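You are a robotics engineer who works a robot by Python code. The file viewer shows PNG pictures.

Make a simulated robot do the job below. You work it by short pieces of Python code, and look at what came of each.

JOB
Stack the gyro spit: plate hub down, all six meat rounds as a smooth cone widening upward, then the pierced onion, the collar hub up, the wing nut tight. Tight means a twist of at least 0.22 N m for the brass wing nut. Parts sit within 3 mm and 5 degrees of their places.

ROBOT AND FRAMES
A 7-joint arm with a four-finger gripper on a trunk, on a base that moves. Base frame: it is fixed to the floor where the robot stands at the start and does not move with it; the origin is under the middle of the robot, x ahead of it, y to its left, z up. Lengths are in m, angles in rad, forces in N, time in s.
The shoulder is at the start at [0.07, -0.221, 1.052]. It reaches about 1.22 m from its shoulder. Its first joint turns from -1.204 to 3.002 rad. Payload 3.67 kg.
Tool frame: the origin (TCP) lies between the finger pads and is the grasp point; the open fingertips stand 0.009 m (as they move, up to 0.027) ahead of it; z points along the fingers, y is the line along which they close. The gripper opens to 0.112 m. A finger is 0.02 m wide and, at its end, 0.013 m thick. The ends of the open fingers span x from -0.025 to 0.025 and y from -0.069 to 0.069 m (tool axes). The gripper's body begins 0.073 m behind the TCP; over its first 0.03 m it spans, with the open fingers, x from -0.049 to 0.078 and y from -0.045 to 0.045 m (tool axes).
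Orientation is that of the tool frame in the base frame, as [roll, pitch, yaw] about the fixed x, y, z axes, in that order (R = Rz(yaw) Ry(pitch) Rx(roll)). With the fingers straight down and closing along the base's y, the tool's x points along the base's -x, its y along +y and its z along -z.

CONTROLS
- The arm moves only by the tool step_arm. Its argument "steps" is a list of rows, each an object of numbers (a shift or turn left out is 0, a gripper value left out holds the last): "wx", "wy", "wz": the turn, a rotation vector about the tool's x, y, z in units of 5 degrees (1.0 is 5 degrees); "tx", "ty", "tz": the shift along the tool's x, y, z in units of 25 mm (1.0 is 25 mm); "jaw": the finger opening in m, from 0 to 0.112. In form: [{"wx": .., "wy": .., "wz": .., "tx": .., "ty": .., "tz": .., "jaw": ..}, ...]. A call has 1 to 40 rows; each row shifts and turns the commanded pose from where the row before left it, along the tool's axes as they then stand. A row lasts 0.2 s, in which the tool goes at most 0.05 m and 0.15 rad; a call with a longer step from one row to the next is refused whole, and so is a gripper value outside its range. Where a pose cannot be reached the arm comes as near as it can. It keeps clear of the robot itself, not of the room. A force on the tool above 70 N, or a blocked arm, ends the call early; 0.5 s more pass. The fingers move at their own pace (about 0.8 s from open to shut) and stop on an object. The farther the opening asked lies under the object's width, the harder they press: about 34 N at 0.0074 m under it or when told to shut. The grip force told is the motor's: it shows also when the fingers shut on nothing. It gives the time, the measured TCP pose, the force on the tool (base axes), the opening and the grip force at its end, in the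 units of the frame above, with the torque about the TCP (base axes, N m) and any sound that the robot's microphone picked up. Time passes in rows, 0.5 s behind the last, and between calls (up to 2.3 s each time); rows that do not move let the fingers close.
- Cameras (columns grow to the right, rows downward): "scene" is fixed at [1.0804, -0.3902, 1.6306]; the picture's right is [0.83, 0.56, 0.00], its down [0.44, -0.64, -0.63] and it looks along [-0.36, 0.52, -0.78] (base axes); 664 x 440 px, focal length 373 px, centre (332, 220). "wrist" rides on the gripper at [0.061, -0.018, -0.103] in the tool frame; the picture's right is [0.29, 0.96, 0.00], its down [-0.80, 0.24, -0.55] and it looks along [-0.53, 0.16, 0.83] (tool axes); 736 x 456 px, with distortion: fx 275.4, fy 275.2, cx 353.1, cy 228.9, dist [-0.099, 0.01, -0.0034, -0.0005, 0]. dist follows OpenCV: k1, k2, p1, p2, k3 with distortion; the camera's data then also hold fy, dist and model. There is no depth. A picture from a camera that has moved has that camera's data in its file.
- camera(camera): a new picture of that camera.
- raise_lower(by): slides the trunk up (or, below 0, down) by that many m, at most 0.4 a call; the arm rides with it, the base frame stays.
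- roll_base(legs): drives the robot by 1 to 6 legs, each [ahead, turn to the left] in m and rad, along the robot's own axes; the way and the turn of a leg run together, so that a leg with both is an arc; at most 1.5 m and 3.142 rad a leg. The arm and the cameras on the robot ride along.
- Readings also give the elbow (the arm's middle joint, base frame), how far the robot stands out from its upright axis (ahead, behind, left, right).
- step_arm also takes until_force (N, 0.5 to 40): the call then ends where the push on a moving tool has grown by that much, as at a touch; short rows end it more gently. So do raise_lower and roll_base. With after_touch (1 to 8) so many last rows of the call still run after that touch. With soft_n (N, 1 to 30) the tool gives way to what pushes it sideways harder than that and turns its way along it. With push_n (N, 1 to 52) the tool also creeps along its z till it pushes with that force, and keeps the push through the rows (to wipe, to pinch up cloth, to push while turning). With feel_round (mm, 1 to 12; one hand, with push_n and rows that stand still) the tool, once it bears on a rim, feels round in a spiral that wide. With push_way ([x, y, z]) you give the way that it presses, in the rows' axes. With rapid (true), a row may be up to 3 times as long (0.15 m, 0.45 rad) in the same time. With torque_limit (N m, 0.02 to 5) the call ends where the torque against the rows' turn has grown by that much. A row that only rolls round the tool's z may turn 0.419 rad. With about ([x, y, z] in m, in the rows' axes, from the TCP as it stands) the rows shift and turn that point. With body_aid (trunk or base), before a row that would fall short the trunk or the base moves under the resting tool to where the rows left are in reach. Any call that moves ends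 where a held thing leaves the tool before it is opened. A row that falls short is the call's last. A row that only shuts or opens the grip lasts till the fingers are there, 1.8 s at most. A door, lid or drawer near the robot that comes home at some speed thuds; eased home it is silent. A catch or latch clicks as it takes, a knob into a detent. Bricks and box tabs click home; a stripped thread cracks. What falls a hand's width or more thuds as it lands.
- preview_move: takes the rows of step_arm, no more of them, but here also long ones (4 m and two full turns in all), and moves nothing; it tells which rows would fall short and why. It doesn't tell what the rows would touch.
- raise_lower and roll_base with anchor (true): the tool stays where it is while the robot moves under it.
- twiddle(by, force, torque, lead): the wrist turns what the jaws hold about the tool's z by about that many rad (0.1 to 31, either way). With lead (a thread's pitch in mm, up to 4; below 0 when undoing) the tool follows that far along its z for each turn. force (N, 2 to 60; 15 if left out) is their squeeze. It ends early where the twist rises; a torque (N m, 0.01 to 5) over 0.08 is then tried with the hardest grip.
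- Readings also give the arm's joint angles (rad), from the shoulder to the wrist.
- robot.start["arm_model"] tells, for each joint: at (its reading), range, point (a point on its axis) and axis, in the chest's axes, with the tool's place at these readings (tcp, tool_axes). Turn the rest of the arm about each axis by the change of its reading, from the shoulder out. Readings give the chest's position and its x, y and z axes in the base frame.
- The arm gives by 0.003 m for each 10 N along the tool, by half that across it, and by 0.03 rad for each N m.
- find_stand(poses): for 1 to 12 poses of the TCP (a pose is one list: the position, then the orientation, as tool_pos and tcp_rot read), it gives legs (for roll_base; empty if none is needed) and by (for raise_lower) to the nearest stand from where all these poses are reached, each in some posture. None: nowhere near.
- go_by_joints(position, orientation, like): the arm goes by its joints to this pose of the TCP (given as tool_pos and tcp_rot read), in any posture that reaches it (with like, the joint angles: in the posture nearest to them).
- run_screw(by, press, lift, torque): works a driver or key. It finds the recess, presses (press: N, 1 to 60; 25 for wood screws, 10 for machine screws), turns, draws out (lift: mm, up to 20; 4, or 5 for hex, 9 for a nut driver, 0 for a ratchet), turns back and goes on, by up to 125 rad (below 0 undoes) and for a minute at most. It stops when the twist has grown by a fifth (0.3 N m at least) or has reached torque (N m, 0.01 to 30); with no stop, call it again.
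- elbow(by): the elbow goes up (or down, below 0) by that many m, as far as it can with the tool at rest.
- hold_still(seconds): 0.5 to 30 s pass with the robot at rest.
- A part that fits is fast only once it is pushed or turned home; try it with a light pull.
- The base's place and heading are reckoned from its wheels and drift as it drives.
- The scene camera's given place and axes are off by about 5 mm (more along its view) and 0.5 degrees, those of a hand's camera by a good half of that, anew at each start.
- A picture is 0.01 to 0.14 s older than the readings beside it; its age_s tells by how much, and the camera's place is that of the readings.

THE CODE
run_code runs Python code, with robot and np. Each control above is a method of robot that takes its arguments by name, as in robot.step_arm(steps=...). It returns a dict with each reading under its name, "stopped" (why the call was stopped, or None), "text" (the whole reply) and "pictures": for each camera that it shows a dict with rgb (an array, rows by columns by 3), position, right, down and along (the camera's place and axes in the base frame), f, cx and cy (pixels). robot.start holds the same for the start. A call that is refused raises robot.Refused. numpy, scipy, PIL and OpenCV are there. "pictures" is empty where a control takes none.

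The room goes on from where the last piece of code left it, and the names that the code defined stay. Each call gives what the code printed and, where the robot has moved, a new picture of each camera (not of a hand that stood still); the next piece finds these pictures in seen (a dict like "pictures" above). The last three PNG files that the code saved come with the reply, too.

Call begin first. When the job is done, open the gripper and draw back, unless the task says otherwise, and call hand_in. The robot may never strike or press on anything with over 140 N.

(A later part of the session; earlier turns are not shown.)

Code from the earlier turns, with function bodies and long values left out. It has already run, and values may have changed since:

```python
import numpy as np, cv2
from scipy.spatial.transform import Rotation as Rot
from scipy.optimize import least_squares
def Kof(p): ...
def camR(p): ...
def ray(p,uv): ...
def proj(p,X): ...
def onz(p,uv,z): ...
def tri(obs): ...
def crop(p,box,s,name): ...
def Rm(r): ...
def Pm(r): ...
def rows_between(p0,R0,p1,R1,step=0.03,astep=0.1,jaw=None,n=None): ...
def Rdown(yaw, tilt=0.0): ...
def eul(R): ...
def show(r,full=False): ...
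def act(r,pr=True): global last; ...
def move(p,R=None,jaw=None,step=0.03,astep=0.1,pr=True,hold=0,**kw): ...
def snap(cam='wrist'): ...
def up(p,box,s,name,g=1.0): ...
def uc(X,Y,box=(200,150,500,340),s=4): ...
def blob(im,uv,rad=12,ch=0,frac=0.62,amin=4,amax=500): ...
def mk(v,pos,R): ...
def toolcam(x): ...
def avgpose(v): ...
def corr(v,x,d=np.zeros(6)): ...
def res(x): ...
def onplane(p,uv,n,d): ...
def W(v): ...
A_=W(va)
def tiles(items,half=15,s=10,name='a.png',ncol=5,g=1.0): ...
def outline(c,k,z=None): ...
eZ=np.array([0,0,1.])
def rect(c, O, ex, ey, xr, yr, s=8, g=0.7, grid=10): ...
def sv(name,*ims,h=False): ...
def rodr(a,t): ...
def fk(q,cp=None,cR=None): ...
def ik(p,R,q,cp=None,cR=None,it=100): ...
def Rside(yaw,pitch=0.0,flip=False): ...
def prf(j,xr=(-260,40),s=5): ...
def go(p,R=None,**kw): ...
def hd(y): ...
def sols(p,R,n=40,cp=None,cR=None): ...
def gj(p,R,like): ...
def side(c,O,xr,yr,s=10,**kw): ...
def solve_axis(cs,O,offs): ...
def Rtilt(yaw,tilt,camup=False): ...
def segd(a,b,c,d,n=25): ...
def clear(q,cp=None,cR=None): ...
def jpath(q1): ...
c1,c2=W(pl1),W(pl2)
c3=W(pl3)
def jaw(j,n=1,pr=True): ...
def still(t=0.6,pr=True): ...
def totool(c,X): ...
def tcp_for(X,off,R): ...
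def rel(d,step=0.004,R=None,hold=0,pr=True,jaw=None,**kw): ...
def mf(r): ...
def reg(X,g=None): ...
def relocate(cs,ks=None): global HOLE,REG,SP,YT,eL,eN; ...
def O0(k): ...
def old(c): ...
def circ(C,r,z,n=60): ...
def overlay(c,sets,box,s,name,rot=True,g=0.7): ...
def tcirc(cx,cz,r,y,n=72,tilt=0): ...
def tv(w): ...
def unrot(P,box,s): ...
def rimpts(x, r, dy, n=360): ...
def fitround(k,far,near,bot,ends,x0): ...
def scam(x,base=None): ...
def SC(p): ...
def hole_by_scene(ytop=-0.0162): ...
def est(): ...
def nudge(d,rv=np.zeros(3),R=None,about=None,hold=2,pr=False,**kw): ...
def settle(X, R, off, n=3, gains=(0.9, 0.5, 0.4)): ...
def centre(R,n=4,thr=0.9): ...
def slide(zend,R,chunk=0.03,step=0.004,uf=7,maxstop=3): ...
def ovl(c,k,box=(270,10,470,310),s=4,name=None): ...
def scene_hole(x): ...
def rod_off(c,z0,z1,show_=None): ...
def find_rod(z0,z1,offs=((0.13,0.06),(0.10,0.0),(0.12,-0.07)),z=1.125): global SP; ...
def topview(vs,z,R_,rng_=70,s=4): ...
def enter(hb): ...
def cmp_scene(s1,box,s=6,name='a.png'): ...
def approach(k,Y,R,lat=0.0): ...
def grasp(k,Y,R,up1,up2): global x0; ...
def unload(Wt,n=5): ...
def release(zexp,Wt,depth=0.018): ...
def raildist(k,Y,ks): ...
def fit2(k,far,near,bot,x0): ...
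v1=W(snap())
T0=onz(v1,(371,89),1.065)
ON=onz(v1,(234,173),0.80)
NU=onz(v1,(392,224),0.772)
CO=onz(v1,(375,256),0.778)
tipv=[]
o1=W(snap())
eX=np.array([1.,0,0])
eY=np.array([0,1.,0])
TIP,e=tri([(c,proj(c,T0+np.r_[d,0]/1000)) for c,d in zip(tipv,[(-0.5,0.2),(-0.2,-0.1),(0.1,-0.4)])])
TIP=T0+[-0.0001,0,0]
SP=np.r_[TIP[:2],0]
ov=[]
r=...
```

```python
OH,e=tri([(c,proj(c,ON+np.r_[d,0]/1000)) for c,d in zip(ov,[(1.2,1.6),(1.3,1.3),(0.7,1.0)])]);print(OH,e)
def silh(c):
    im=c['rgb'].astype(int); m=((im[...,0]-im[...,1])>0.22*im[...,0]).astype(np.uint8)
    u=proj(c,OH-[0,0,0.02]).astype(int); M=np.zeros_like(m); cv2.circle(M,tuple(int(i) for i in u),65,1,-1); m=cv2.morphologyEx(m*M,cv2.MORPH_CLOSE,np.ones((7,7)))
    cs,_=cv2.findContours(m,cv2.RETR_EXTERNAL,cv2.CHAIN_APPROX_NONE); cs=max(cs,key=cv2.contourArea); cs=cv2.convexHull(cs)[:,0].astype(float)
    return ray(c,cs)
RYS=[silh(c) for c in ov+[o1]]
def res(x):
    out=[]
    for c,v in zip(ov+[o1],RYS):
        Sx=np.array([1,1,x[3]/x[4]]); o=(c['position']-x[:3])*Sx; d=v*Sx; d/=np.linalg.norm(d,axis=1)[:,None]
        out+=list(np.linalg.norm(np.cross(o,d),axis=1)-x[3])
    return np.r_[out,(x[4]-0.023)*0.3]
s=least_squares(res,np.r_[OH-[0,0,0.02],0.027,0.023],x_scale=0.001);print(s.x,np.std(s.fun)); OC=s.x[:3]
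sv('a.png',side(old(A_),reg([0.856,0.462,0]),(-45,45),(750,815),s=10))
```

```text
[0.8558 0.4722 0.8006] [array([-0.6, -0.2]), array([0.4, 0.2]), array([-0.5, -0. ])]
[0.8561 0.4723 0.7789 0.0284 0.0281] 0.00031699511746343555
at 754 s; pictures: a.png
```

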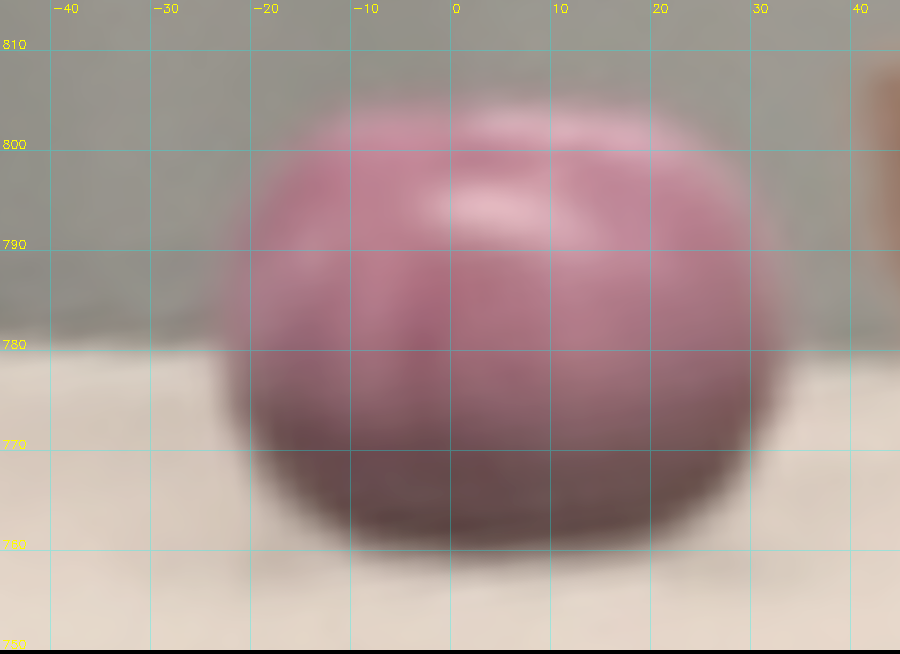

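```python
RO=Rdown(0.6); OG=np.r_[(OH[:2]+OC[:2])/2,0.792]
r=go(OG+[0,0,0.045],RO,jaw=0.076); settle(OG+[0,0,0.035],RO,np.zeros(3),n=2)
r=rel([0,0,-0.035],R=RO,step=0.005,until_force=4,hold=2)
p,Rt,c=est(); print(Rt.T@(OH-p))
r=jaw(0.062,pr=False); r=jaw(0.046,3)
p,Rt,cg=est(); up_o=Rt.T@eZ; zo=(Rt.T@(OH-p))[2]
r=rel([0,0,0.04],R=RO,step=0.006,hold=3); print(mf(r)); w=snap()
sv('a.png',*[rect(tv(k),np.array([0,0,zo]),eY,eX,(-35,35),(-35,35),s=10,grid=5) for k in(cg,w)],h=True); print(zo,up_o)
```

```text
t 757.7 pos [0.8572, 0.4726, 0.8377] rot [3.141, 0.0, -2.548] F [0.8, 0.3, -0.6] T [0.02, 0.01, 0.01] w 0.0762 0.1 stop None
    joints allow a turn about the tool's z of: [4.189, -3.491]
   err mm [1.2 0.4 0.7] deg [ 0.03  0.02 -0.37]
settle err mm [0.7 0.1 1.1] deg [-0.31 -0.06  0.29]
t 761.7 pos [0.8562, 0.4714, 0.7927] rot [-3.136, -0.003, -2.535] F [0.3, -0.1, -0.5] T [-0.01, -0.03, 0.0] w 0.0762 0.0 stop None
    mean force: [-0.38, 0.39, 0.05]
    joints allow a turn about the tool's z of: [4.014, -3.316]
[-0.0005  0.0007 -0.0083]
t 763.5 pos [0.8567, 0.471, 0.7924] rot [-3.138, -0.004, -2.535] F [-0.4, 0.3, -0.7] T [0.0, 0.0, -0.01] w 0.0543 33.0 stop None
    mean force: [0.05, 0.04, 0.33]
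    joints allow a turn about the tool's z of: [4.014, -3.316]
t 765.6 pos [0.8553, 0.4718, 0.8315] rot [-3.138, -0.004, -2.535] F [-0.4, -0.3, -0.7] T [-0.02, 0.02, -0.03] w 0.0543 33.5 stop None
    mean force: [-0.01, -0.35, -0.75]
    joints allow a turn about the tool's z of: [4.189, -3.316]
[-0.01 -0.35 -0.75]
-0.00857350913674079 [ 0.0024 -0.0029 -1.    ]
at 766 s; pictures: scene, wrist, a.png
```

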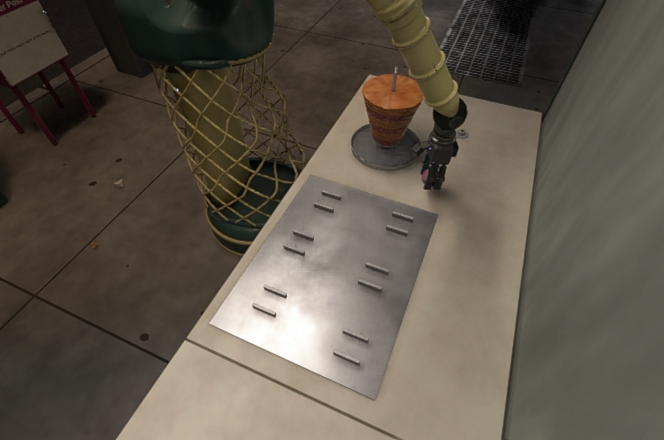

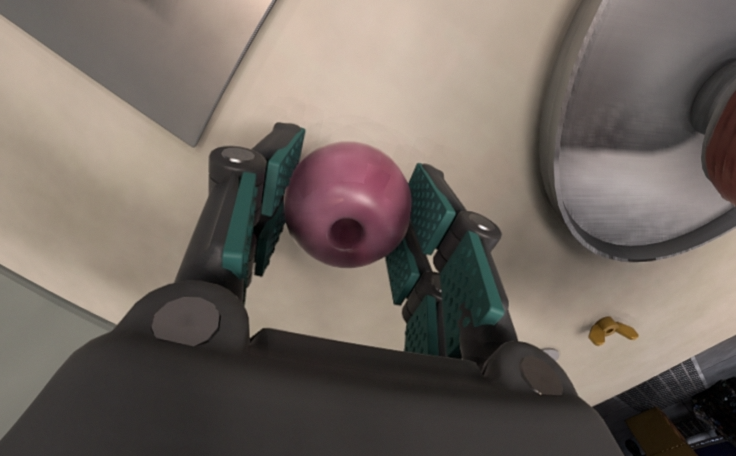

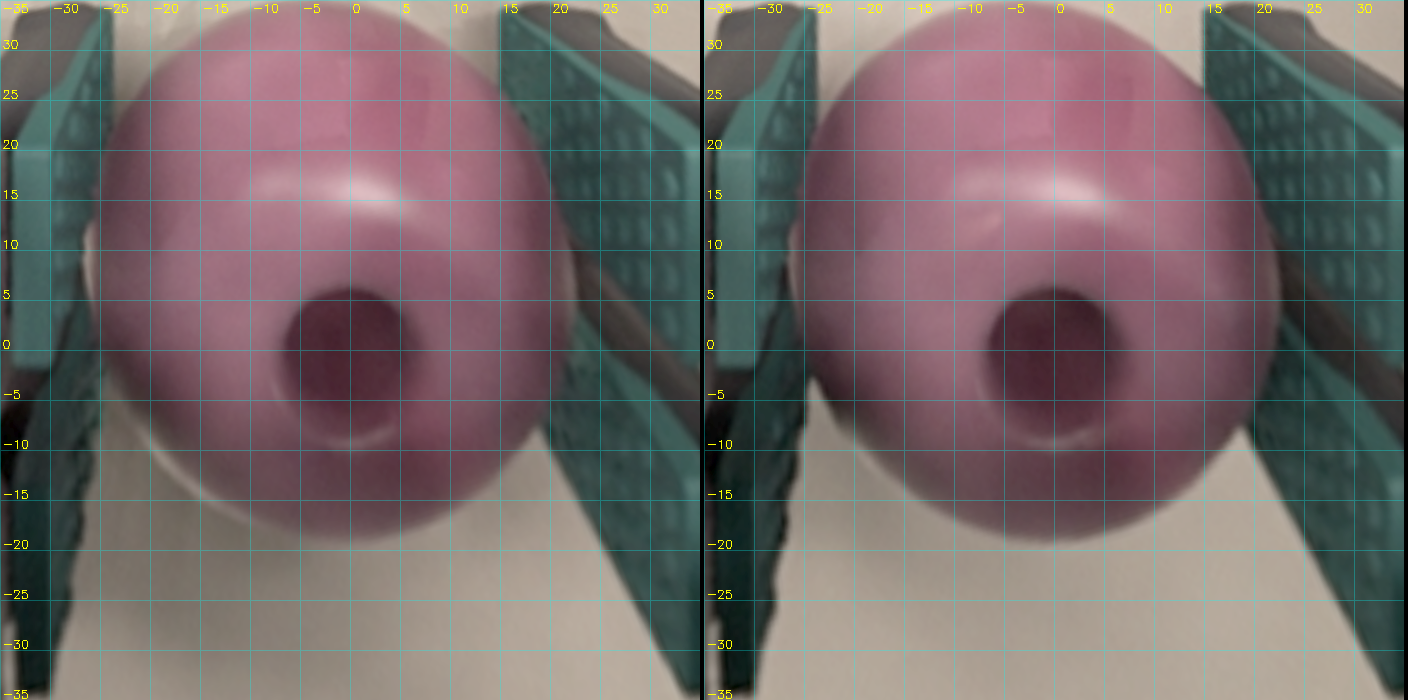

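```python
r=go(np.r_[OG[:2],1.125],RO,step=0.025)
hb=np.array([-0.0002,0,0.032])
r=go(tcp_for(SP+[0,0,1.088],hb,RO),RO,step=0.025); settle(SP+[0,0,1.072],RO,hb)
r=rel([0,0,-0.02],R=RO,step=0.002,until_force=3,hold=3)
if not r['stopped']:
    ok=slide(1.027,RO,chunk=0.012,step=0.002,uf=6)
```

```text
t 768.6 pos [0.8558, 0.4731, 1.1247] rot [3.14, 0.001, -2.542] F [0.4, 0.0, -1.0] T [0.01, 0.01, 0.0] w 0.0543 33.0 stop None
    joints allow a turn about the tool's z of: [3.84, -3.316]
   err mm [-0.2  0.9 -0.3] deg [ 0.11  0.   -0.02]
t 771.1 pos [0.6394, 0.5741, 1.1221] rot [-3.141, 0.003, -2.542] F [-0.4, -0.3, -1.2] T [-0.06, -0.01, -0.01] w 0.0543 32.8 stop None
    joints allow a turn about the tool's z of: [2.618, -3.84]
   err mm [ 0.4 -2.   2.1] deg [ 0.07 -0.16 -0.02]
settle err mm [ 0.5 -0.2  0.5] deg [-0.14  0.34 -0.07]
t 776.7 pos [0.6382, 0.5764, 1.0858] rot [3.14, -0.006, -2.543] F [-0.1, 0.3, -0.7] T [0.03, -0.02, -0.01] w 0.0543 32.3 stop None
    mean force: [-0.23, 0.04, -0.92]
    joints allow a turn about the tool's z of: [2.793, -3.84]
[0.6387, 0.5765, 1.0707] [3.14, -0.006, -2.543] F [ 0.03  0.06 -0.46] T [0.02, 0.04, 0.0] 0.0543 
[0.6392, 0.5769, 1.0602] [-3.141, -0.006, -2.543] F [ 0.1  -0.58 -1.01] T [0.0, -0.03, 0.0] 0.0543 
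[0.6392, 0.5782, 1.0489] [3.14, -0.006, -2.543] F [-0.21 -0.23 -0.93] T [-0.02, -0.02, -0.03] 0.0543 
[0.6399, 0.5776, 1.0361] [3.14, -0.006, -2.543] F [-0.02  0.02 -0.83] T [0.02, -0.01, 0.02] 0.0543 
[0.6386, 0.5771, 1.0283] [3.14, -0.006, -2.543] F [-0.22  0.15 -1.22] T [0.02, 0.02, 0.0] 0.0543 
[0.639, 0.577, 1.0261] [3.14, -0.006, -2.543] F [-0.2  -0.1  -0.85] T [-0.02, -0.01, -0.03] 0.0543
at 789 s; pictures: scene, wrist
```

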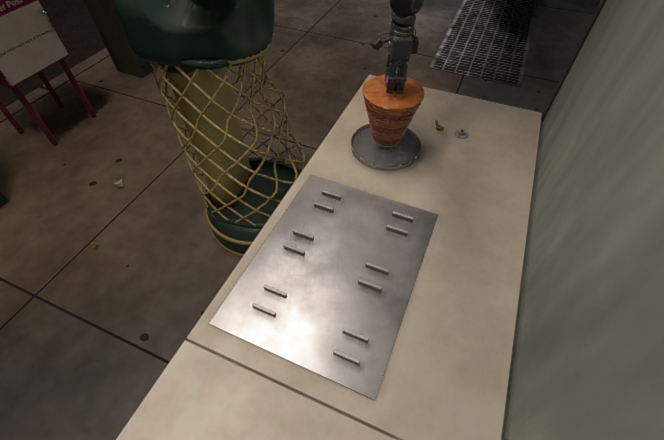

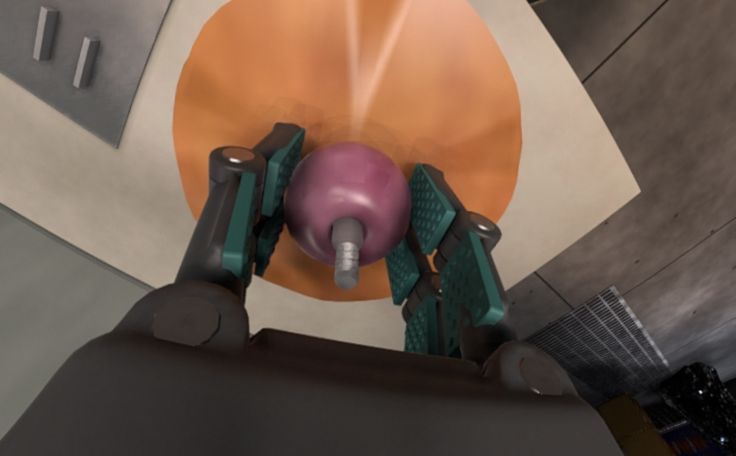

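```python
r=rel([0,0,-0.012],R=RO,step=0.001,until_force=5); zt=Pm(r)[2]
if r['stopped'] and abs(zt-1.020)<0.003:
    r=jaw(0.08,2); r=rel([0,0,0.10],R=RO,step=0.015)
    r=go(np.r_[CO[:2],1.12],Rdown(0.9),jaw=0.09)
    cv_=[]
    r=go(CO+[0,0,0.12],Rdown(0.9),step=0.025); print(r['joint angles'],r['elbow'],clear(r['joint angles']))
    for Y in(0.9,1.9,-0.1):
        r=go(CO+[0,0,0.045],Rdown(Y),hold=3,pr=False); cv_.append(W(snap())); print(clear(r['joint angles']))
    sv('a.png',*[rect(c,CO,eX,eY,(-40,40),(-40,40),s=6) for c in cv_],h=True)
```

```text
t 790.9 pos [0.6393, 0.5769, 1.0194] rot [3.139, -0.006, -2.542] F [-0.3, 1.5, 0.9] T [0.05, -0.01, 0.01] w 0.0543 33.1 stop stopped in row 8: the force on the tool changed by as much as was asked; the commanded pose now lies on the row's line, as far along as the tool got
    joints allow a turn about the tool's z of: [2.967, -3.84]
    stopped in row 8: the force on the tool changed by as much as was asked; the commanded pose now lies on the row's line, as far along as the tool got
t 791.6 pos [0.6395, 0.5766, 1.0191] rot [3.139, -0.006, -2.542] F [0.7, 0.7, -0.2] T [0.02, 0.0, 0.01] w 0.0801 0.1 stop None
    mean force: [0.19, 0.24, 0.35]
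    joints allow a turn about the tool's z of: [2.967, -3.84]
t 793.5 pos [0.639, 0.5779, 1.12] rot [3.139, -0.006, -2.542] F [-0.2, 0.2, 0.6] T [-0.01, 0.0, 0.01] w 0.0801 0.1 stop None
    joints allow a turn about the tool's z of: [2.618, -3.84]
t 795.9 pos [0.8281, 0.799, 1.122] rot [3.14, 0.001, -2.24] F [-0.1, 0.2, 0.0] T [-0.04, -0.02, -0.02] w 0.0901 0.0 stop None
    joints allow a turn about the tool's z of: [3.142, -3.316]
   err mm [ 1.8 -3.9  2. ] deg [0.1  0.04 0.09]
t 798.2 pos [0.827, 0.8052, 0.8973] rot [-3.139, -0.006, -2.243] F [0.3, 0.7, 1.6] T [-0.01, 0.04, 0.02] w 0.0901 0.1 stop None
    joints allow a turn about the tool's z of: [3.491, -3.316]
   err mm [ 0.7  2.3 -0.7] deg [-0.36  0.1  -0.08]
[1.845, 0.007, 0.529, 1.176, -0.714, -0.85, 0.126] [0.606, 0.4975, 1.416] {'upper': np.float64(0.2737687972751278), 'fore': np.float64(0.1649591322892301), 'hand': np.float64(0.21689378484908006), 'zmin': np.float64(0.8164480309022917)}
{'upper': np.float64(0.21903434732830346), 'fore': np.float64(0.11593827928091555), 'hand': np.float64(0.21125773565085137), 'zmin': np.float64(0.7418543314605955)}
{'upper': np.float64(0.20823681969576913), 'fore': np.float64(0.10746334158332088), 'hand': np.float64(0.21258367768026432), 'zmin': np.float64(0.745466411013495)}
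{'upper': np.float64(0.23189794439873357), 'fore': np.float64(0.12943961799721093), 'hand': np.float64(0.21478268477343088), 'zmin': np.float64(0.7451186544498892)}
at 807 s; pictures: scene, wrist, a.png
```

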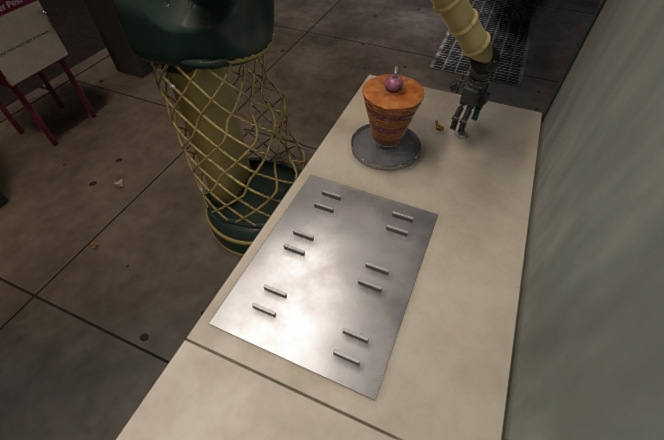

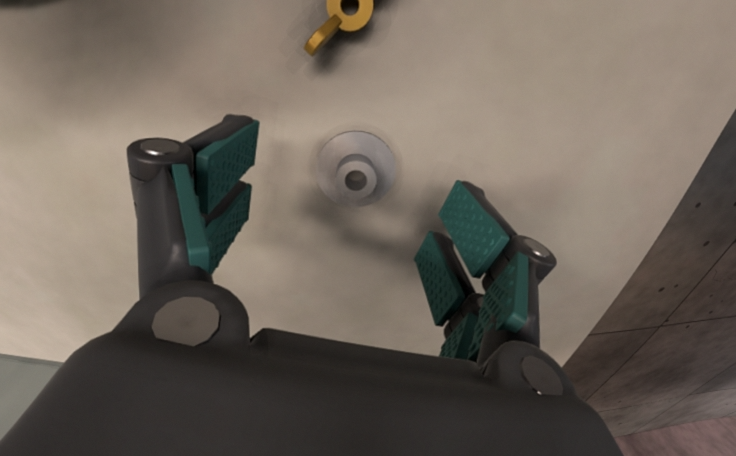

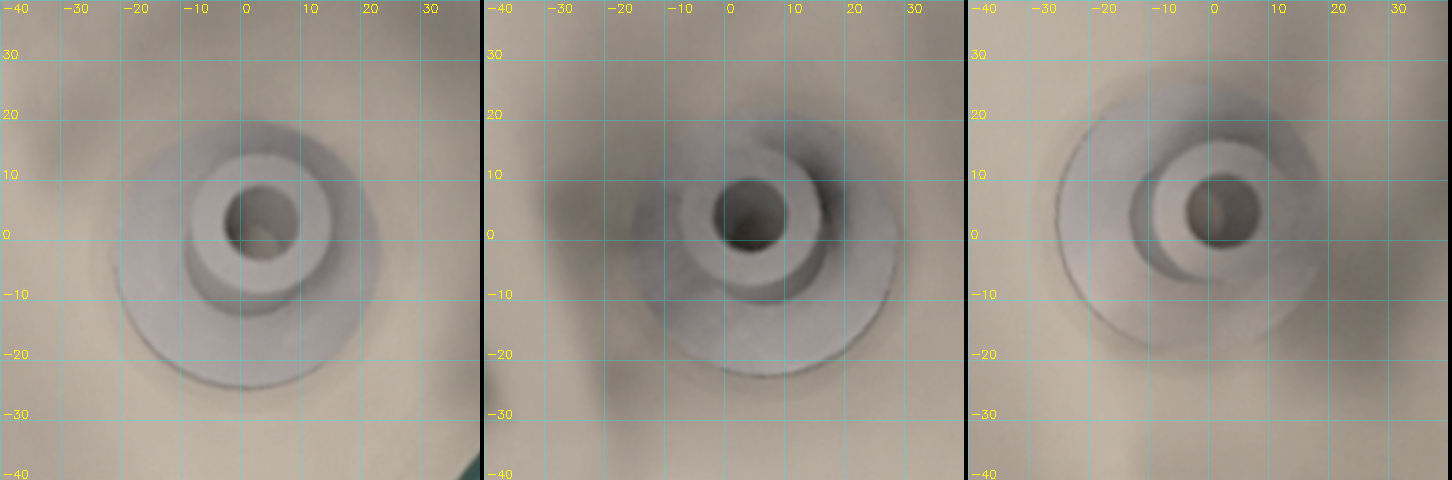

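```python
CH,e=tri([(c,proj(c,CO+np.r_[d,0]/1000)) for c,d in zip(cv_,[(3.6,2.8),(4.4,4.1),(2.4,4.7)])]);print(CH,e)
CF,e=tri([(c,proj(c,CO+np.r_[d,0]/1000)) for c,d in zip(cv_,[(1.2,-2.3),(6.6,-0.5),(-3.0,3.6)])]);print(CF,e)
X,e=tri([(c3,(595,244)),(c1,(139,98))]);print(X,e)
sv('a.png',side(c3,X,(-40,40),(745,795),s=14))
```

```text
[0.8303 0.8078 0.7745] [array([0.9, 0.7]), array([ 0.1, -0.9]), array([-0.2,  0.1])]
[0.8302 0.8079 0.7611] [array([0.9, 0.3]), array([-0.1, -0.7]), array([-0.2,  0.3])]
[0.8407 0.7944 0.7732] [array([-3. ,  0.6]), array([-1.1,  0.9])]
at 807 s; pictures: a.png
```

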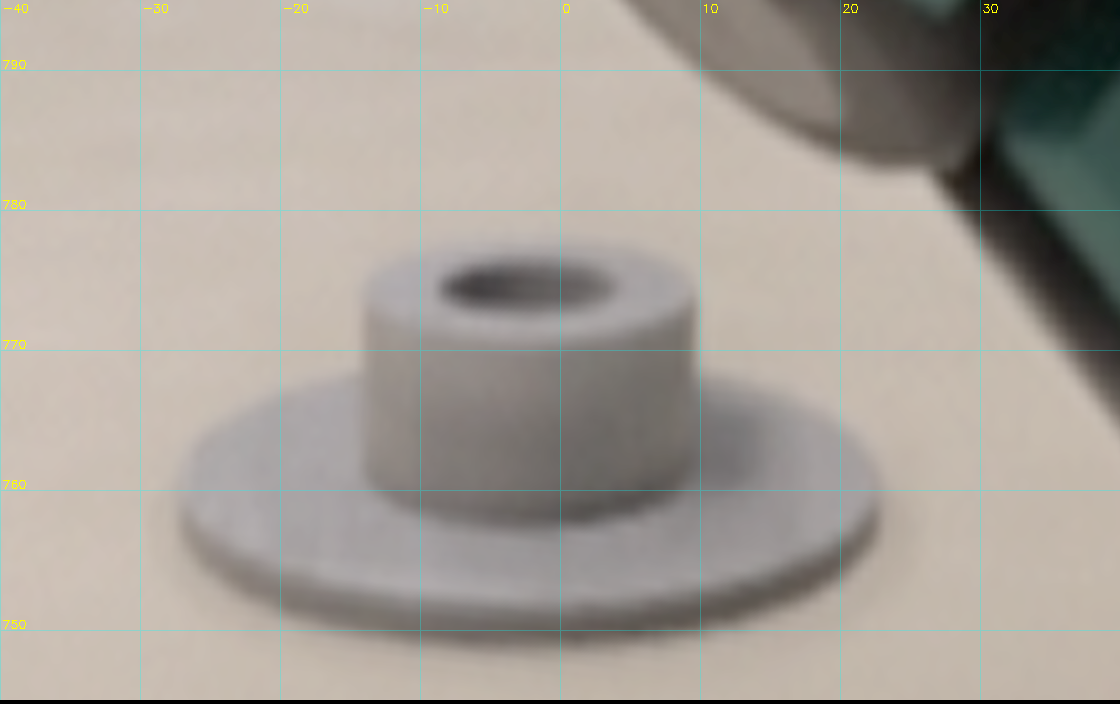

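```python
RK=Rdown(0.9); CG=np.r_[CH[:2],0]
r=go(CG+[0,0,0.822],RK,jaw=0.034); settle(CG+[0,0,0.812],RK,np.zeros(3),n=2)
r=rel([0,0,-0.014],R=RK,step=0.004,until_force=3,pr=False)
r=rel([0,0,-0.014],R=RK,step=0.001,until_force=3); print('touch',Pm(r)[2])
r=rel([0,0,0.0015],R=RK,hold=2)
r=jaw(0.027,pr=False); r=jaw(0.012,3)
p,Rt,cg=est(); zo=(Rt.T@(np.r_[CH[:2],0.775]-p))[2]; print(zo,p)
r=rel([0,0,0.04],R=RK,step=0.006,hold=3); print(mf(r)); w=snap()
sv('a.png',*[rect(tv(k),np.array([0,0,zo]),eY,eX,(-30,30),(-30,30),s=12,grid=5) for k in(cg,w)],h=True)
```

```text
t 809.6 pos [0.8305, 0.806, 0.8206] rot [-3.139, 0.001, -2.238] F [0.0, -0.3, 0.1] T [0.0, 0.01, 0.0] w 0.0334 0.0 stop None
    joints allow a turn about the tool's z of: [3.491, -3.316]
   err mm [ 0.2 -1.8 -1.4] deg [-0.05 -0.15  0.21]
settle err mm [ 0.2 -0.6  0.2] deg [-0.09 -0.14 -0.37]
t 815.5 pos [0.8313, 0.8079, 0.79] rot [-3.14, 0.0, -2.24] F [-0.2, -0.3, 1.4] T [0.02, -0.01, 0.01] w 0.0334 0.1 stop stopped in row 13: the force on the tool changed by as much as was asked; the commanded pose now lies on the row's line, as far along as the tool got
    joints allow a turn about the tool's z of: [3.491, -3.142]
    stopped in row 13: the force on the tool changed by as much as was asked; the commanded pose now lies on the row's line, as far along as the tool got
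touch 0.79
t 816.2 pos [0.831, 0.8074, 0.7906] rot [-3.14, 0.0, -2.24] F [-1.2, 0.8, 0.3] T [0.0, -0.03, -0.03] w 0.0334 0.1 stop None
    mean force: [-0.38, -0.53, -0.07]
    joints allow a turn about the tool's z of: [3.491, -3.142]
t 817.9 pos [0.831, 0.8077, 0.7917] rot [-3.14, 0.0, -2.24] F [0.1, 0.0, 0.5] T [0.01, 0.0, 0.02] w 0.0199 25.8 stop None
    mean force: [-0.12, 0.2, 0.24]
    joints allow a turn about the tool's z of: [3.491, -3.142]
0.016834078498251356 [0.831  0.8073 0.7918]
t 820.0 pos [0.8309, 0.809, 0.831] rot [-3.14, 0.0, -2.24] F [-0.6, 0.2, -0.2] T [0.0, 0.01, 0.03] w 0.0199 26.2 stop None
    mean force: [-0.01, -0.09, -0.77]
    joints allow a turn about the tool's z of: [3.491, -3.316]
[-0.01 -0.09 -0.77]
at 820 s; pictures: scene, wrist, a.png
```

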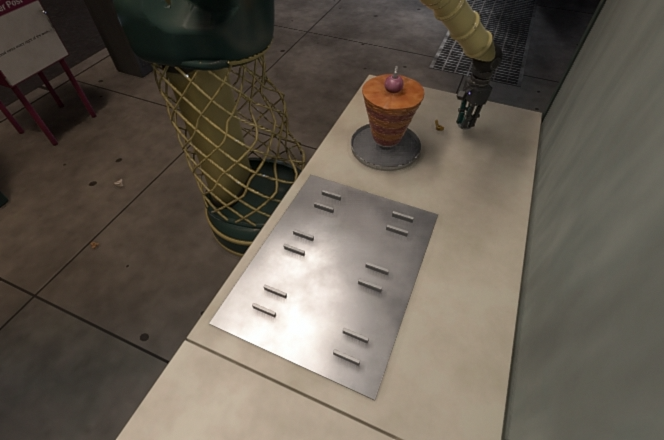

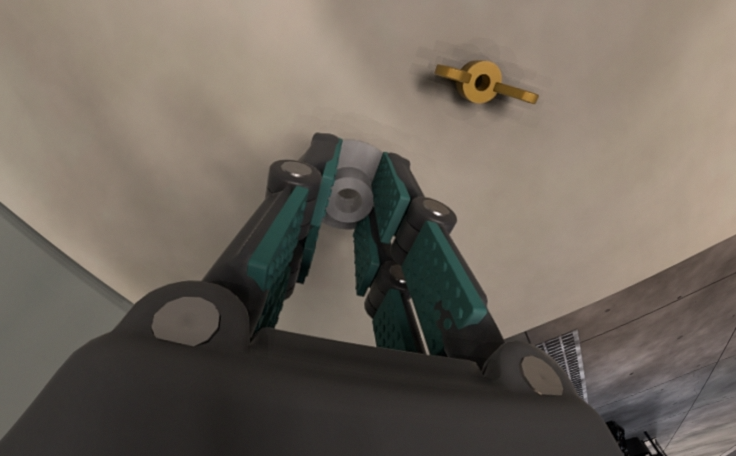

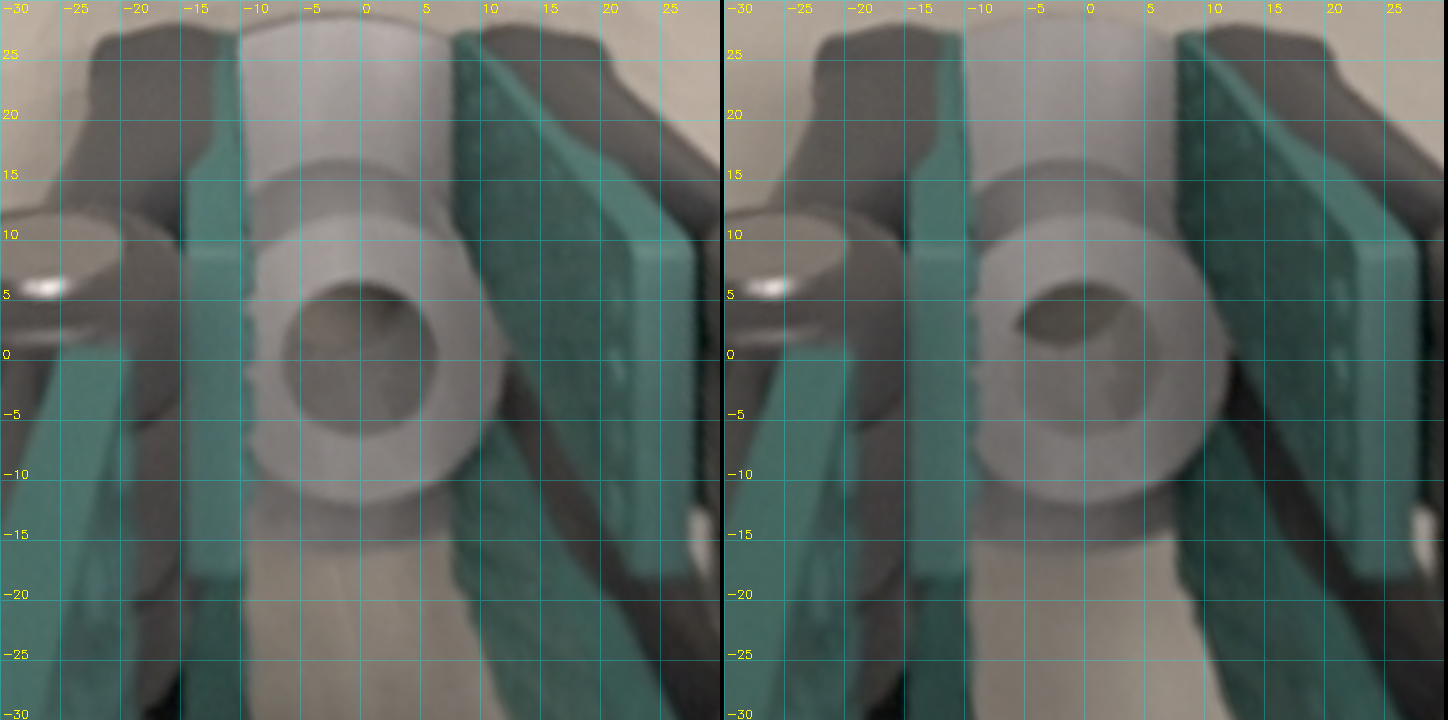

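```python
r=go(CG+[0,0,1.13],RK,step=0.025)
hb=np.array([0.0001,-0.0001,0.032])
r=go(tcp_for(SP+[0,0,1.088],hb,RK),RK,step=0.025); settle(SP+[0,0,1.072],RK,hb)
r=rel([0,0,-0.02],R=RK,step=0.002,until_force=3,hold=3); w=snap()
crop(w,(300,150,400,250),8,'a.png')
if not r['stopped']:
    ok=slide(1.069,RK,chunk=0.008,step=0.002,uf=6)
    if ok: r=rel([0,0,-0.012],R=RK,step=0.001,until_force=5)
```

```text
t 822.9 pos [0.8303, 0.8086, 1.1304] rot [-3.14, 0.0, -2.24] F [0.1, 0.4, -0.4] T [0.01, 0.01, -0.02] w 0.0199 26.4 stop None
    joints allow a turn about the tool's z of: [3.142, -3.316]
   err mm [-0.   0.8  0.4] deg [-0.06 -0.07  0.09]
t 825.9 pos [0.638, 0.5775, 1.1222] rot [-3.141, -0.001, -2.248] F [0.1, -0.3, -1.1] T [0.02, 0.0, -0.01] w 0.0199 26.4 stop None
    joints allow a turn about the tool's z of: [2.967, -3.665]
   err mm [-1.2  1.1  2.2] deg [-0.07  0.01 -0.37]
settle err mm [-0.2 -0.1 -0.5] deg [-0.16  0.14  0.12]
t 831.8 pos [0.6382, 0.5754, 1.0834] rot [-3.14, 0.005, -2.248] F [0.1, -0.4, -0.9] T [-0.02, 0.01, 0.01] w 0.0199 25.3 stop None
    mean force: [-0.17, 0.18, -0.85]
    joints allow a turn about the tool's z of: [2.967, -3.665]
[0.6386, 0.5754, 1.075] [-3.14, 0.005, -2.248] F [ 0.21 -0.22 -0.87] T [0.01, 0.0, -0.02] 0.0199 
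[0.6386, 0.575, 1.0699] [-3.139, 0.008, -2.246] F [ 1.28  2.7  -0.4 ] T [0.11, -0.01, 0.01] 0.0199 
t 837.9 pos [0.6392, 0.5766, 1.0637] rot [-3.14, 0.007, -2.247] F [0.1, 1.1, 0.9] T [0.05, 0.04, -0.01] w 0.0199 25.7 stop stopped in row 10: the force on the tool changed by as much as was asked; the commanded pose now lies on the row's line, as far along as the tool got
    joints allow a turn about the tool's z of: [2.967, -3.665]
    stopped in row 10: the force on the tool changed by as much as was asked; the commanded pose now lies on the row's line, as far along as the tool got
at 838 s; pictures: scene, wrist, a.png
```

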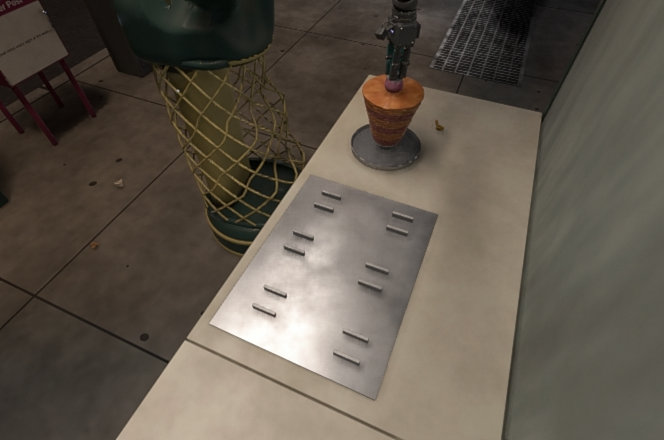

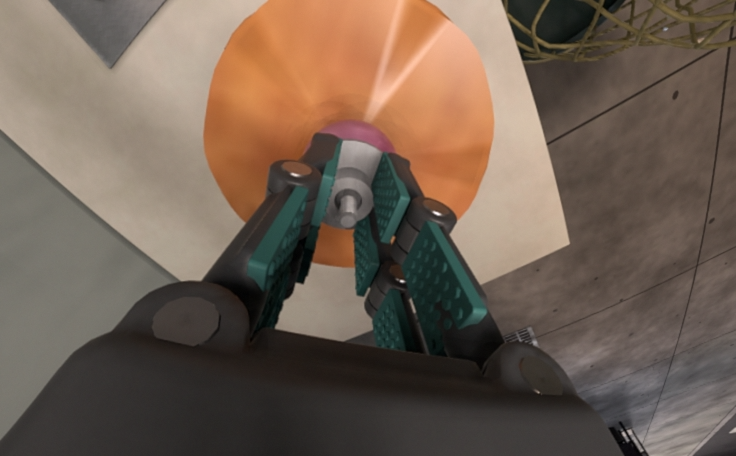

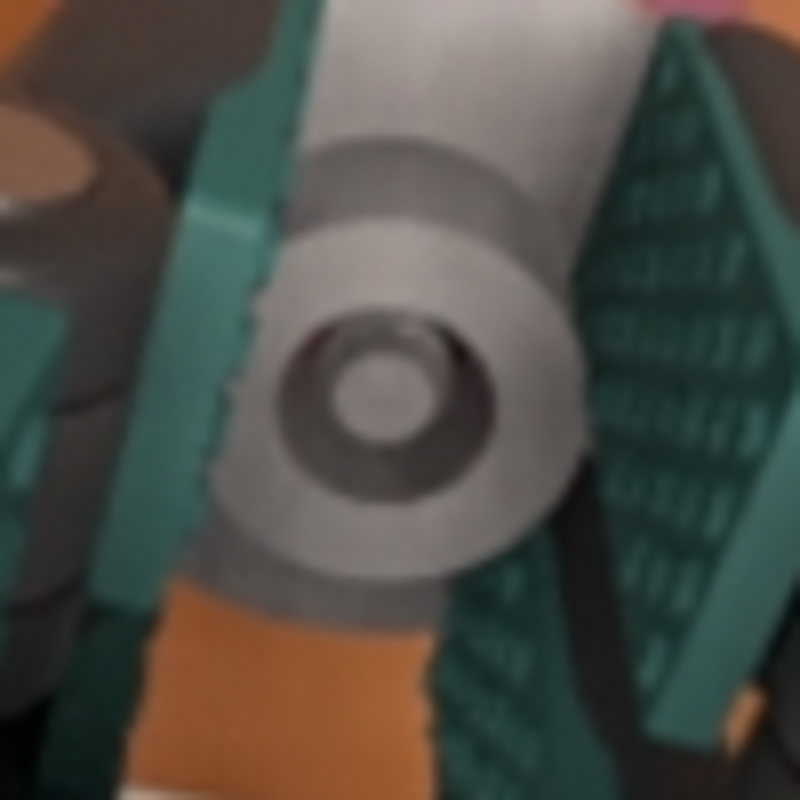

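```python
r=jaw(0.04,2); r=rel([0,0,0.07],R=RK,step=0.012,hold=2); wk=W(snap())
r=go(np.r_[NU[:2],1.13],Rdown(0.9),jaw=0.09)
r=go(NU+[0,0,0.14],Rdown(0.9),step=0.025); print(r['joint angles'],r['elbow'],clear(r['joint angles']))
nv_=[]
for Y in(0.9,1.9,-0.1):
    r=go(NU+[0,0,0.055],Rdown(Y),hold=3,pr=False); nv_.append(W(snap())); print(clear(r['joint angles']))
sv('a.png',*[rect(c,NU,eX,eY,(-40,40),(-40,40),s=6) for c in nv_],h=True)
```

```text
t 838.7 pos [0.6385, 0.5752, 1.0631] rot [-3.14, 0.005, -2.247] F [-0.5, 1.3, 0.4] T [0.02, -0.01, 0.04] w 0.04 0.0 stop None
    mean force: [0.21, -0.07, 0.37]
    joints allow a turn about the tool's z of: [2.967, -3.665]
t 840.6 pos [0.6389, 0.5747, 1.1317] rot [-3.14, 0.005, -2.247] F [0.5, -0.2, 0.5] T [-0.01, 0.02, 0.0] w 0.04 0.0 stop None
    mean force: [-0.3, -0.21, 0.37]
    joints allow a turn about the tool's z of: [2.967, -3.665]
t 842.6 pos [0.7492, 0.7876, 1.1326] rot [3.139, -0.008, -2.236] F [-0.9, 0.7, -0.8] T [-0.02, -0.03, 0.02] w 0.0898 0.0 stop None
    joints allow a turn about the tool's z of: [2.269, -3.491]
   err mm [1.  1.5 2.6] deg [-0.27  0.4   0.32]
t 844.9 pos [0.7457, 0.7868, 0.9135] rot [3.141, -0.001, -2.245] F [-0.4, -1.0, -0.1] T [0.02, -0.01, 0.02] w 0.0898 0.1 stop None
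    joints allow a turn about the tool's z of: [2.793, -3.491]
   err mm [-2.5  0.7  1.5] deg [-0.02  0.06 -0.2 ]
[1.983, 0.0, 0.49, 1.461, -0.726, -0.709, 0.26] [0.5875, 0.4915, 1.4807] {'upper': np.float64(0.3368376222968414), 'fore': np.float64(0.15722286272510652), 'hand': np.float64(0.15474244730141723), 'zmin': np.float64(0.8334014970294293)}
{'upper': np.float64(0.2706170023171591), 'fore': np.float64(0.107727451022617), 'hand': np.float64(0.15602752163271838), 'zmin': np.float64(0.7445987097563522)}
{'upper': np.float64(0.25269339595809276), 'fore': np.float64(0.09310435381954052), 'hand': np.float64(0.15582439028772227), 'zmin': np.float64(0.745314128726885)}
{'upper': np.float64(0.29213281759717624), 'fore': np.float64(0.12383342410835974), 'hand': np.float64(0.1561765919560505), 'zmin': np.float64(0.7489834943916087)}
at 854 s; pictures: scene, wrist, a.png
```

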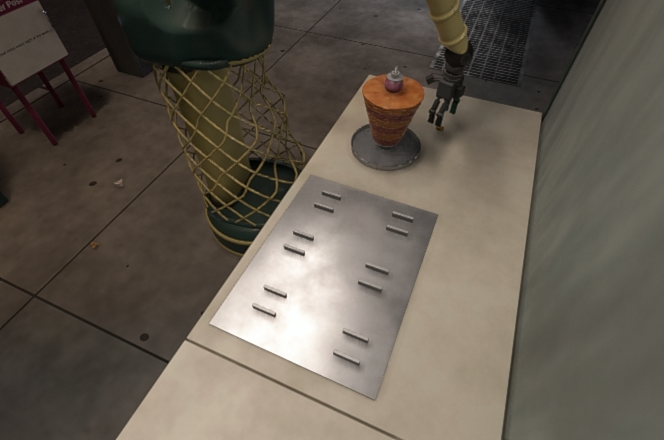

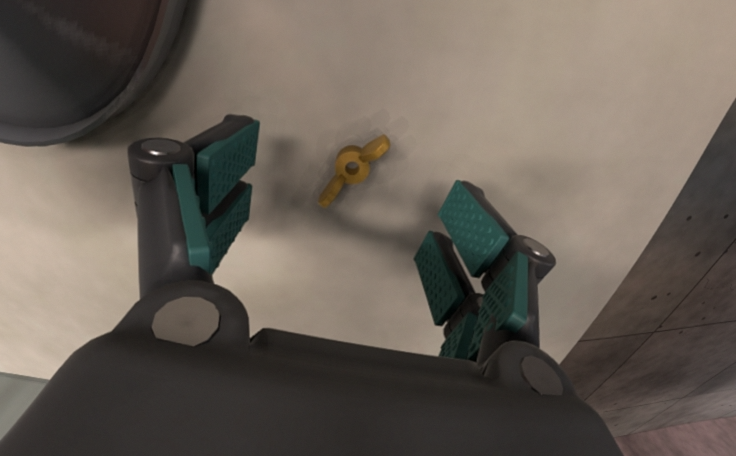

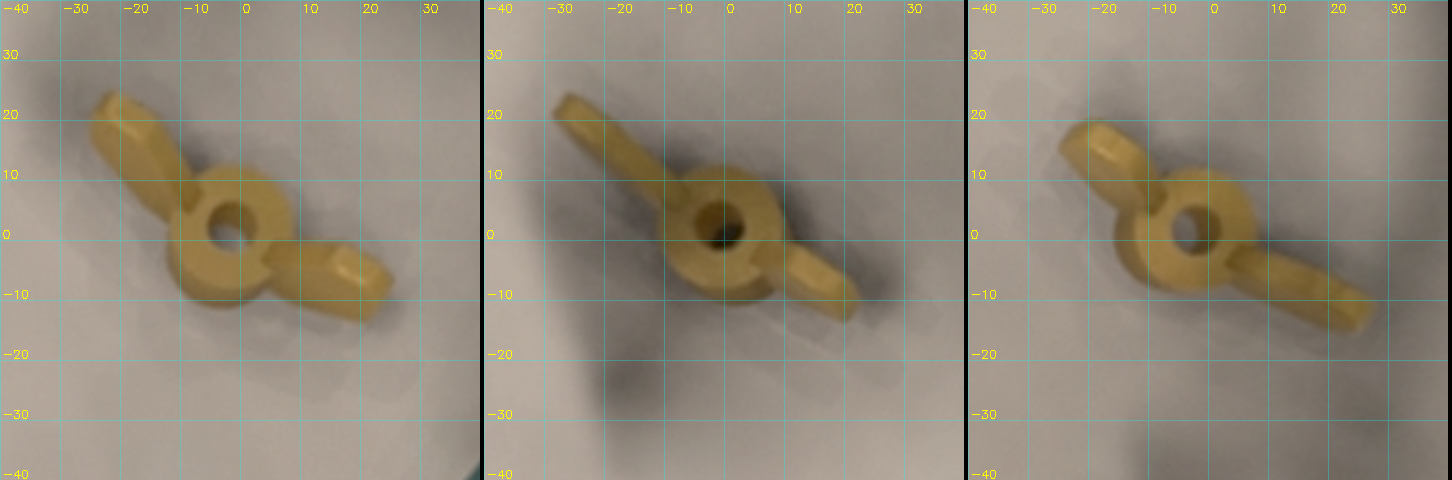

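```python
NH,e=tri([(c,proj(c,NU+np.r_[d,0]/1000)) for c,d in zip(nv_,[(-1.4,2.2),(-0.9,2.4),(-2.0,1.7)])]);print(NH,e)
YN=np.radians(-35); RN=Rdown(YN)
r=go(np.r_[NH[:2],0.83],RN,jaw=0.03); settle(np.r_[NH[:2],0.82],RN,np.zeros(3),n=3)
p,Rt,c=est(); zo=(Rt.T@(NH-p))[2]; print(zo)
sv('a.png',rect(tv(c),np.array([0,0,zo]),eY,eX,(-20,20),(-40,40),s=12,grid=5),rect(tv(c),np.array([0,0,zo-0.015]),eY,eX,(-20,20),(-40,40),s=12,grid=5),h=True)
sv('b.png',*[rect(k,np.r_[NH[:2],0],hd(YN),eZ,(-35,35),(752,795),s=10,grid=5) for k in(nv_[0],cv_[0])],h=True)
```

```text
[0.7469 0.7885 0.7711] [array([-0. , -0.4]), array([ 0.7, -0.3]), array([0.8, 0.7])]
t 855.6 pos [0.7455, 0.7886, 0.8302] rot [-3.139, -0.001, 2.527] F [-0.1, -0.4, 0.7] T [0.01, 0.01, 0.01] w 0.0296 0.1 stop None
    joints allow a turn about the tool's z of: [1.92, -5.061]
   err mm [-1.4  0.1  0.2] deg [-0.09  0.13 -0.21]
settle err mm [0.3 0.  0.3] deg [ 0.31 -0.35 -0.07]
0.04912174791059406
at 858 s; pictures: scene, wrist, a.png, b.png
```

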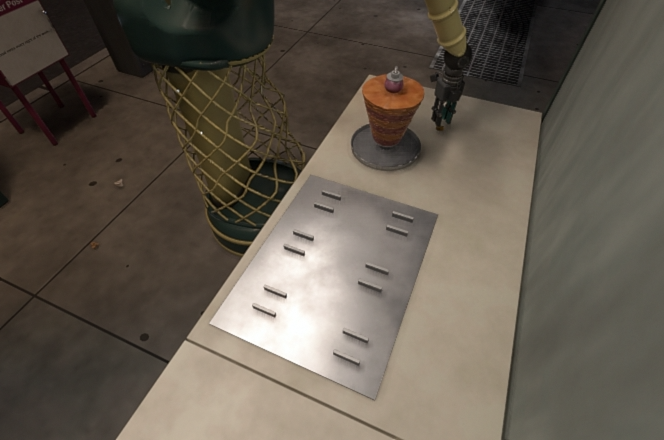

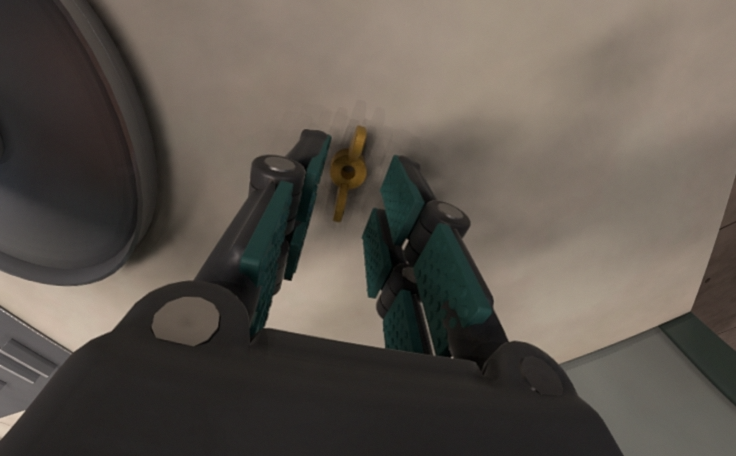

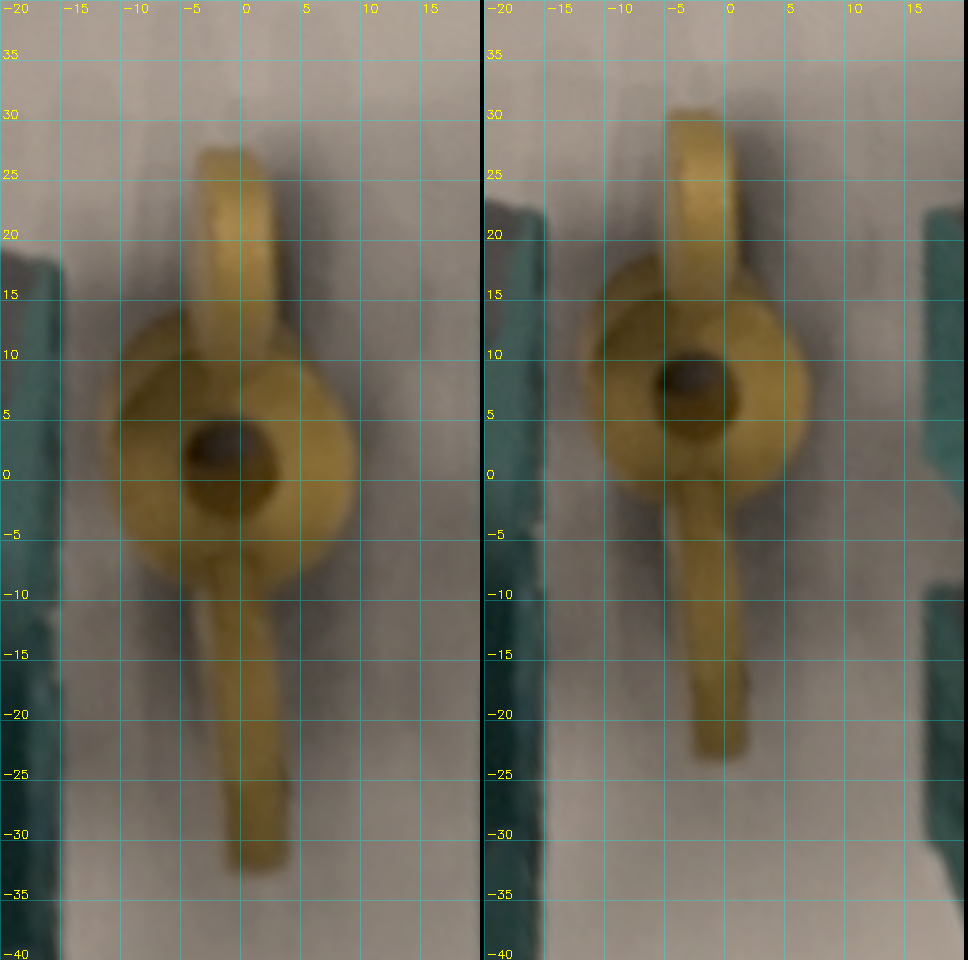

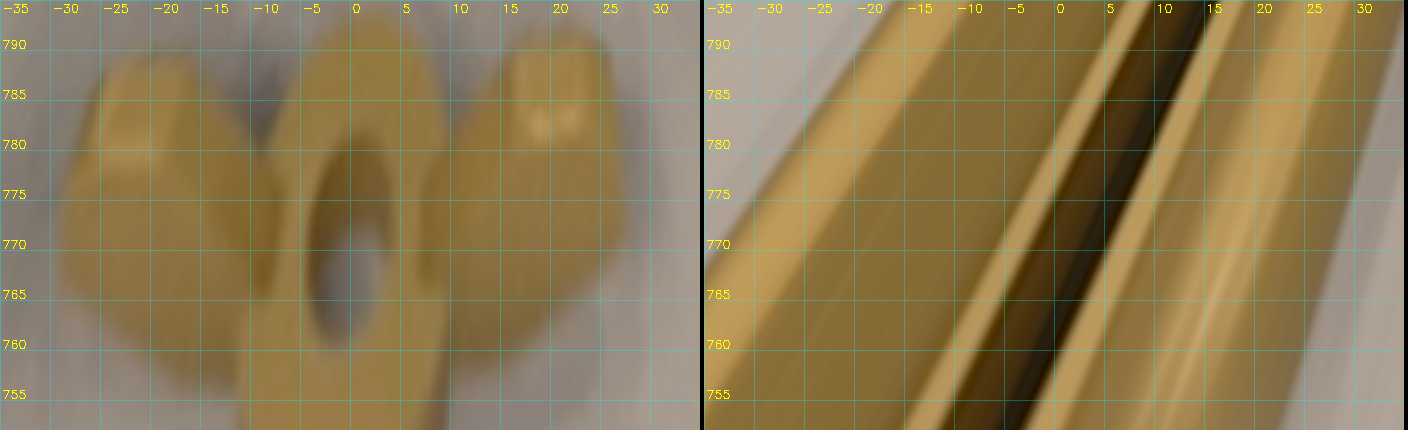

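```python
nudge(Rt@np.array([0.0006,-0.0006,0]),np.array([0,0,0.03]),Rt)
YN+=0.03; RN=Rdown(YN)
r=rel([0,0,-0.0195],R=RN,step=0.003,until_force=3,hold=3)
p,Rt,c=est(); zo=(Rt.T@(NH-p))[2]; print(zo,p,Rt.T@(NH-p),np.degrees(Rot.from_matrix(Rt@RN.T).as_rotvec()))
sv('a.png',rect(tv(c),np.array([0,0,zo]),eY,eX,(-20,20),(-40,40),s=12,grid=5),rect(tv(c),np.array([0,0,zo]),eY,eX,(-13,13),(-13,13),s=30,grid=1),h=True)
```

```text
t 861.3 pos [0.7456, 0.7882, 0.8004] rot [3.136, 0.004, 2.563] F [0.7, 0.1, -0.4] T [0.01, -0.01, 0.04] w 0.0296 0.2 stop None
    mean force: [-0.08, 0.31, -0.19]
    joints allow a turn about the tool's z of: [1.92, -4.887]
0.029664320597383564 [0.7462 0.7875 0.8008] [0.0001 0.0009 0.0297] [ 0.1945 -0.3457  0.128 ]
at 861 s; pictures: scene, wrist, a.png
```

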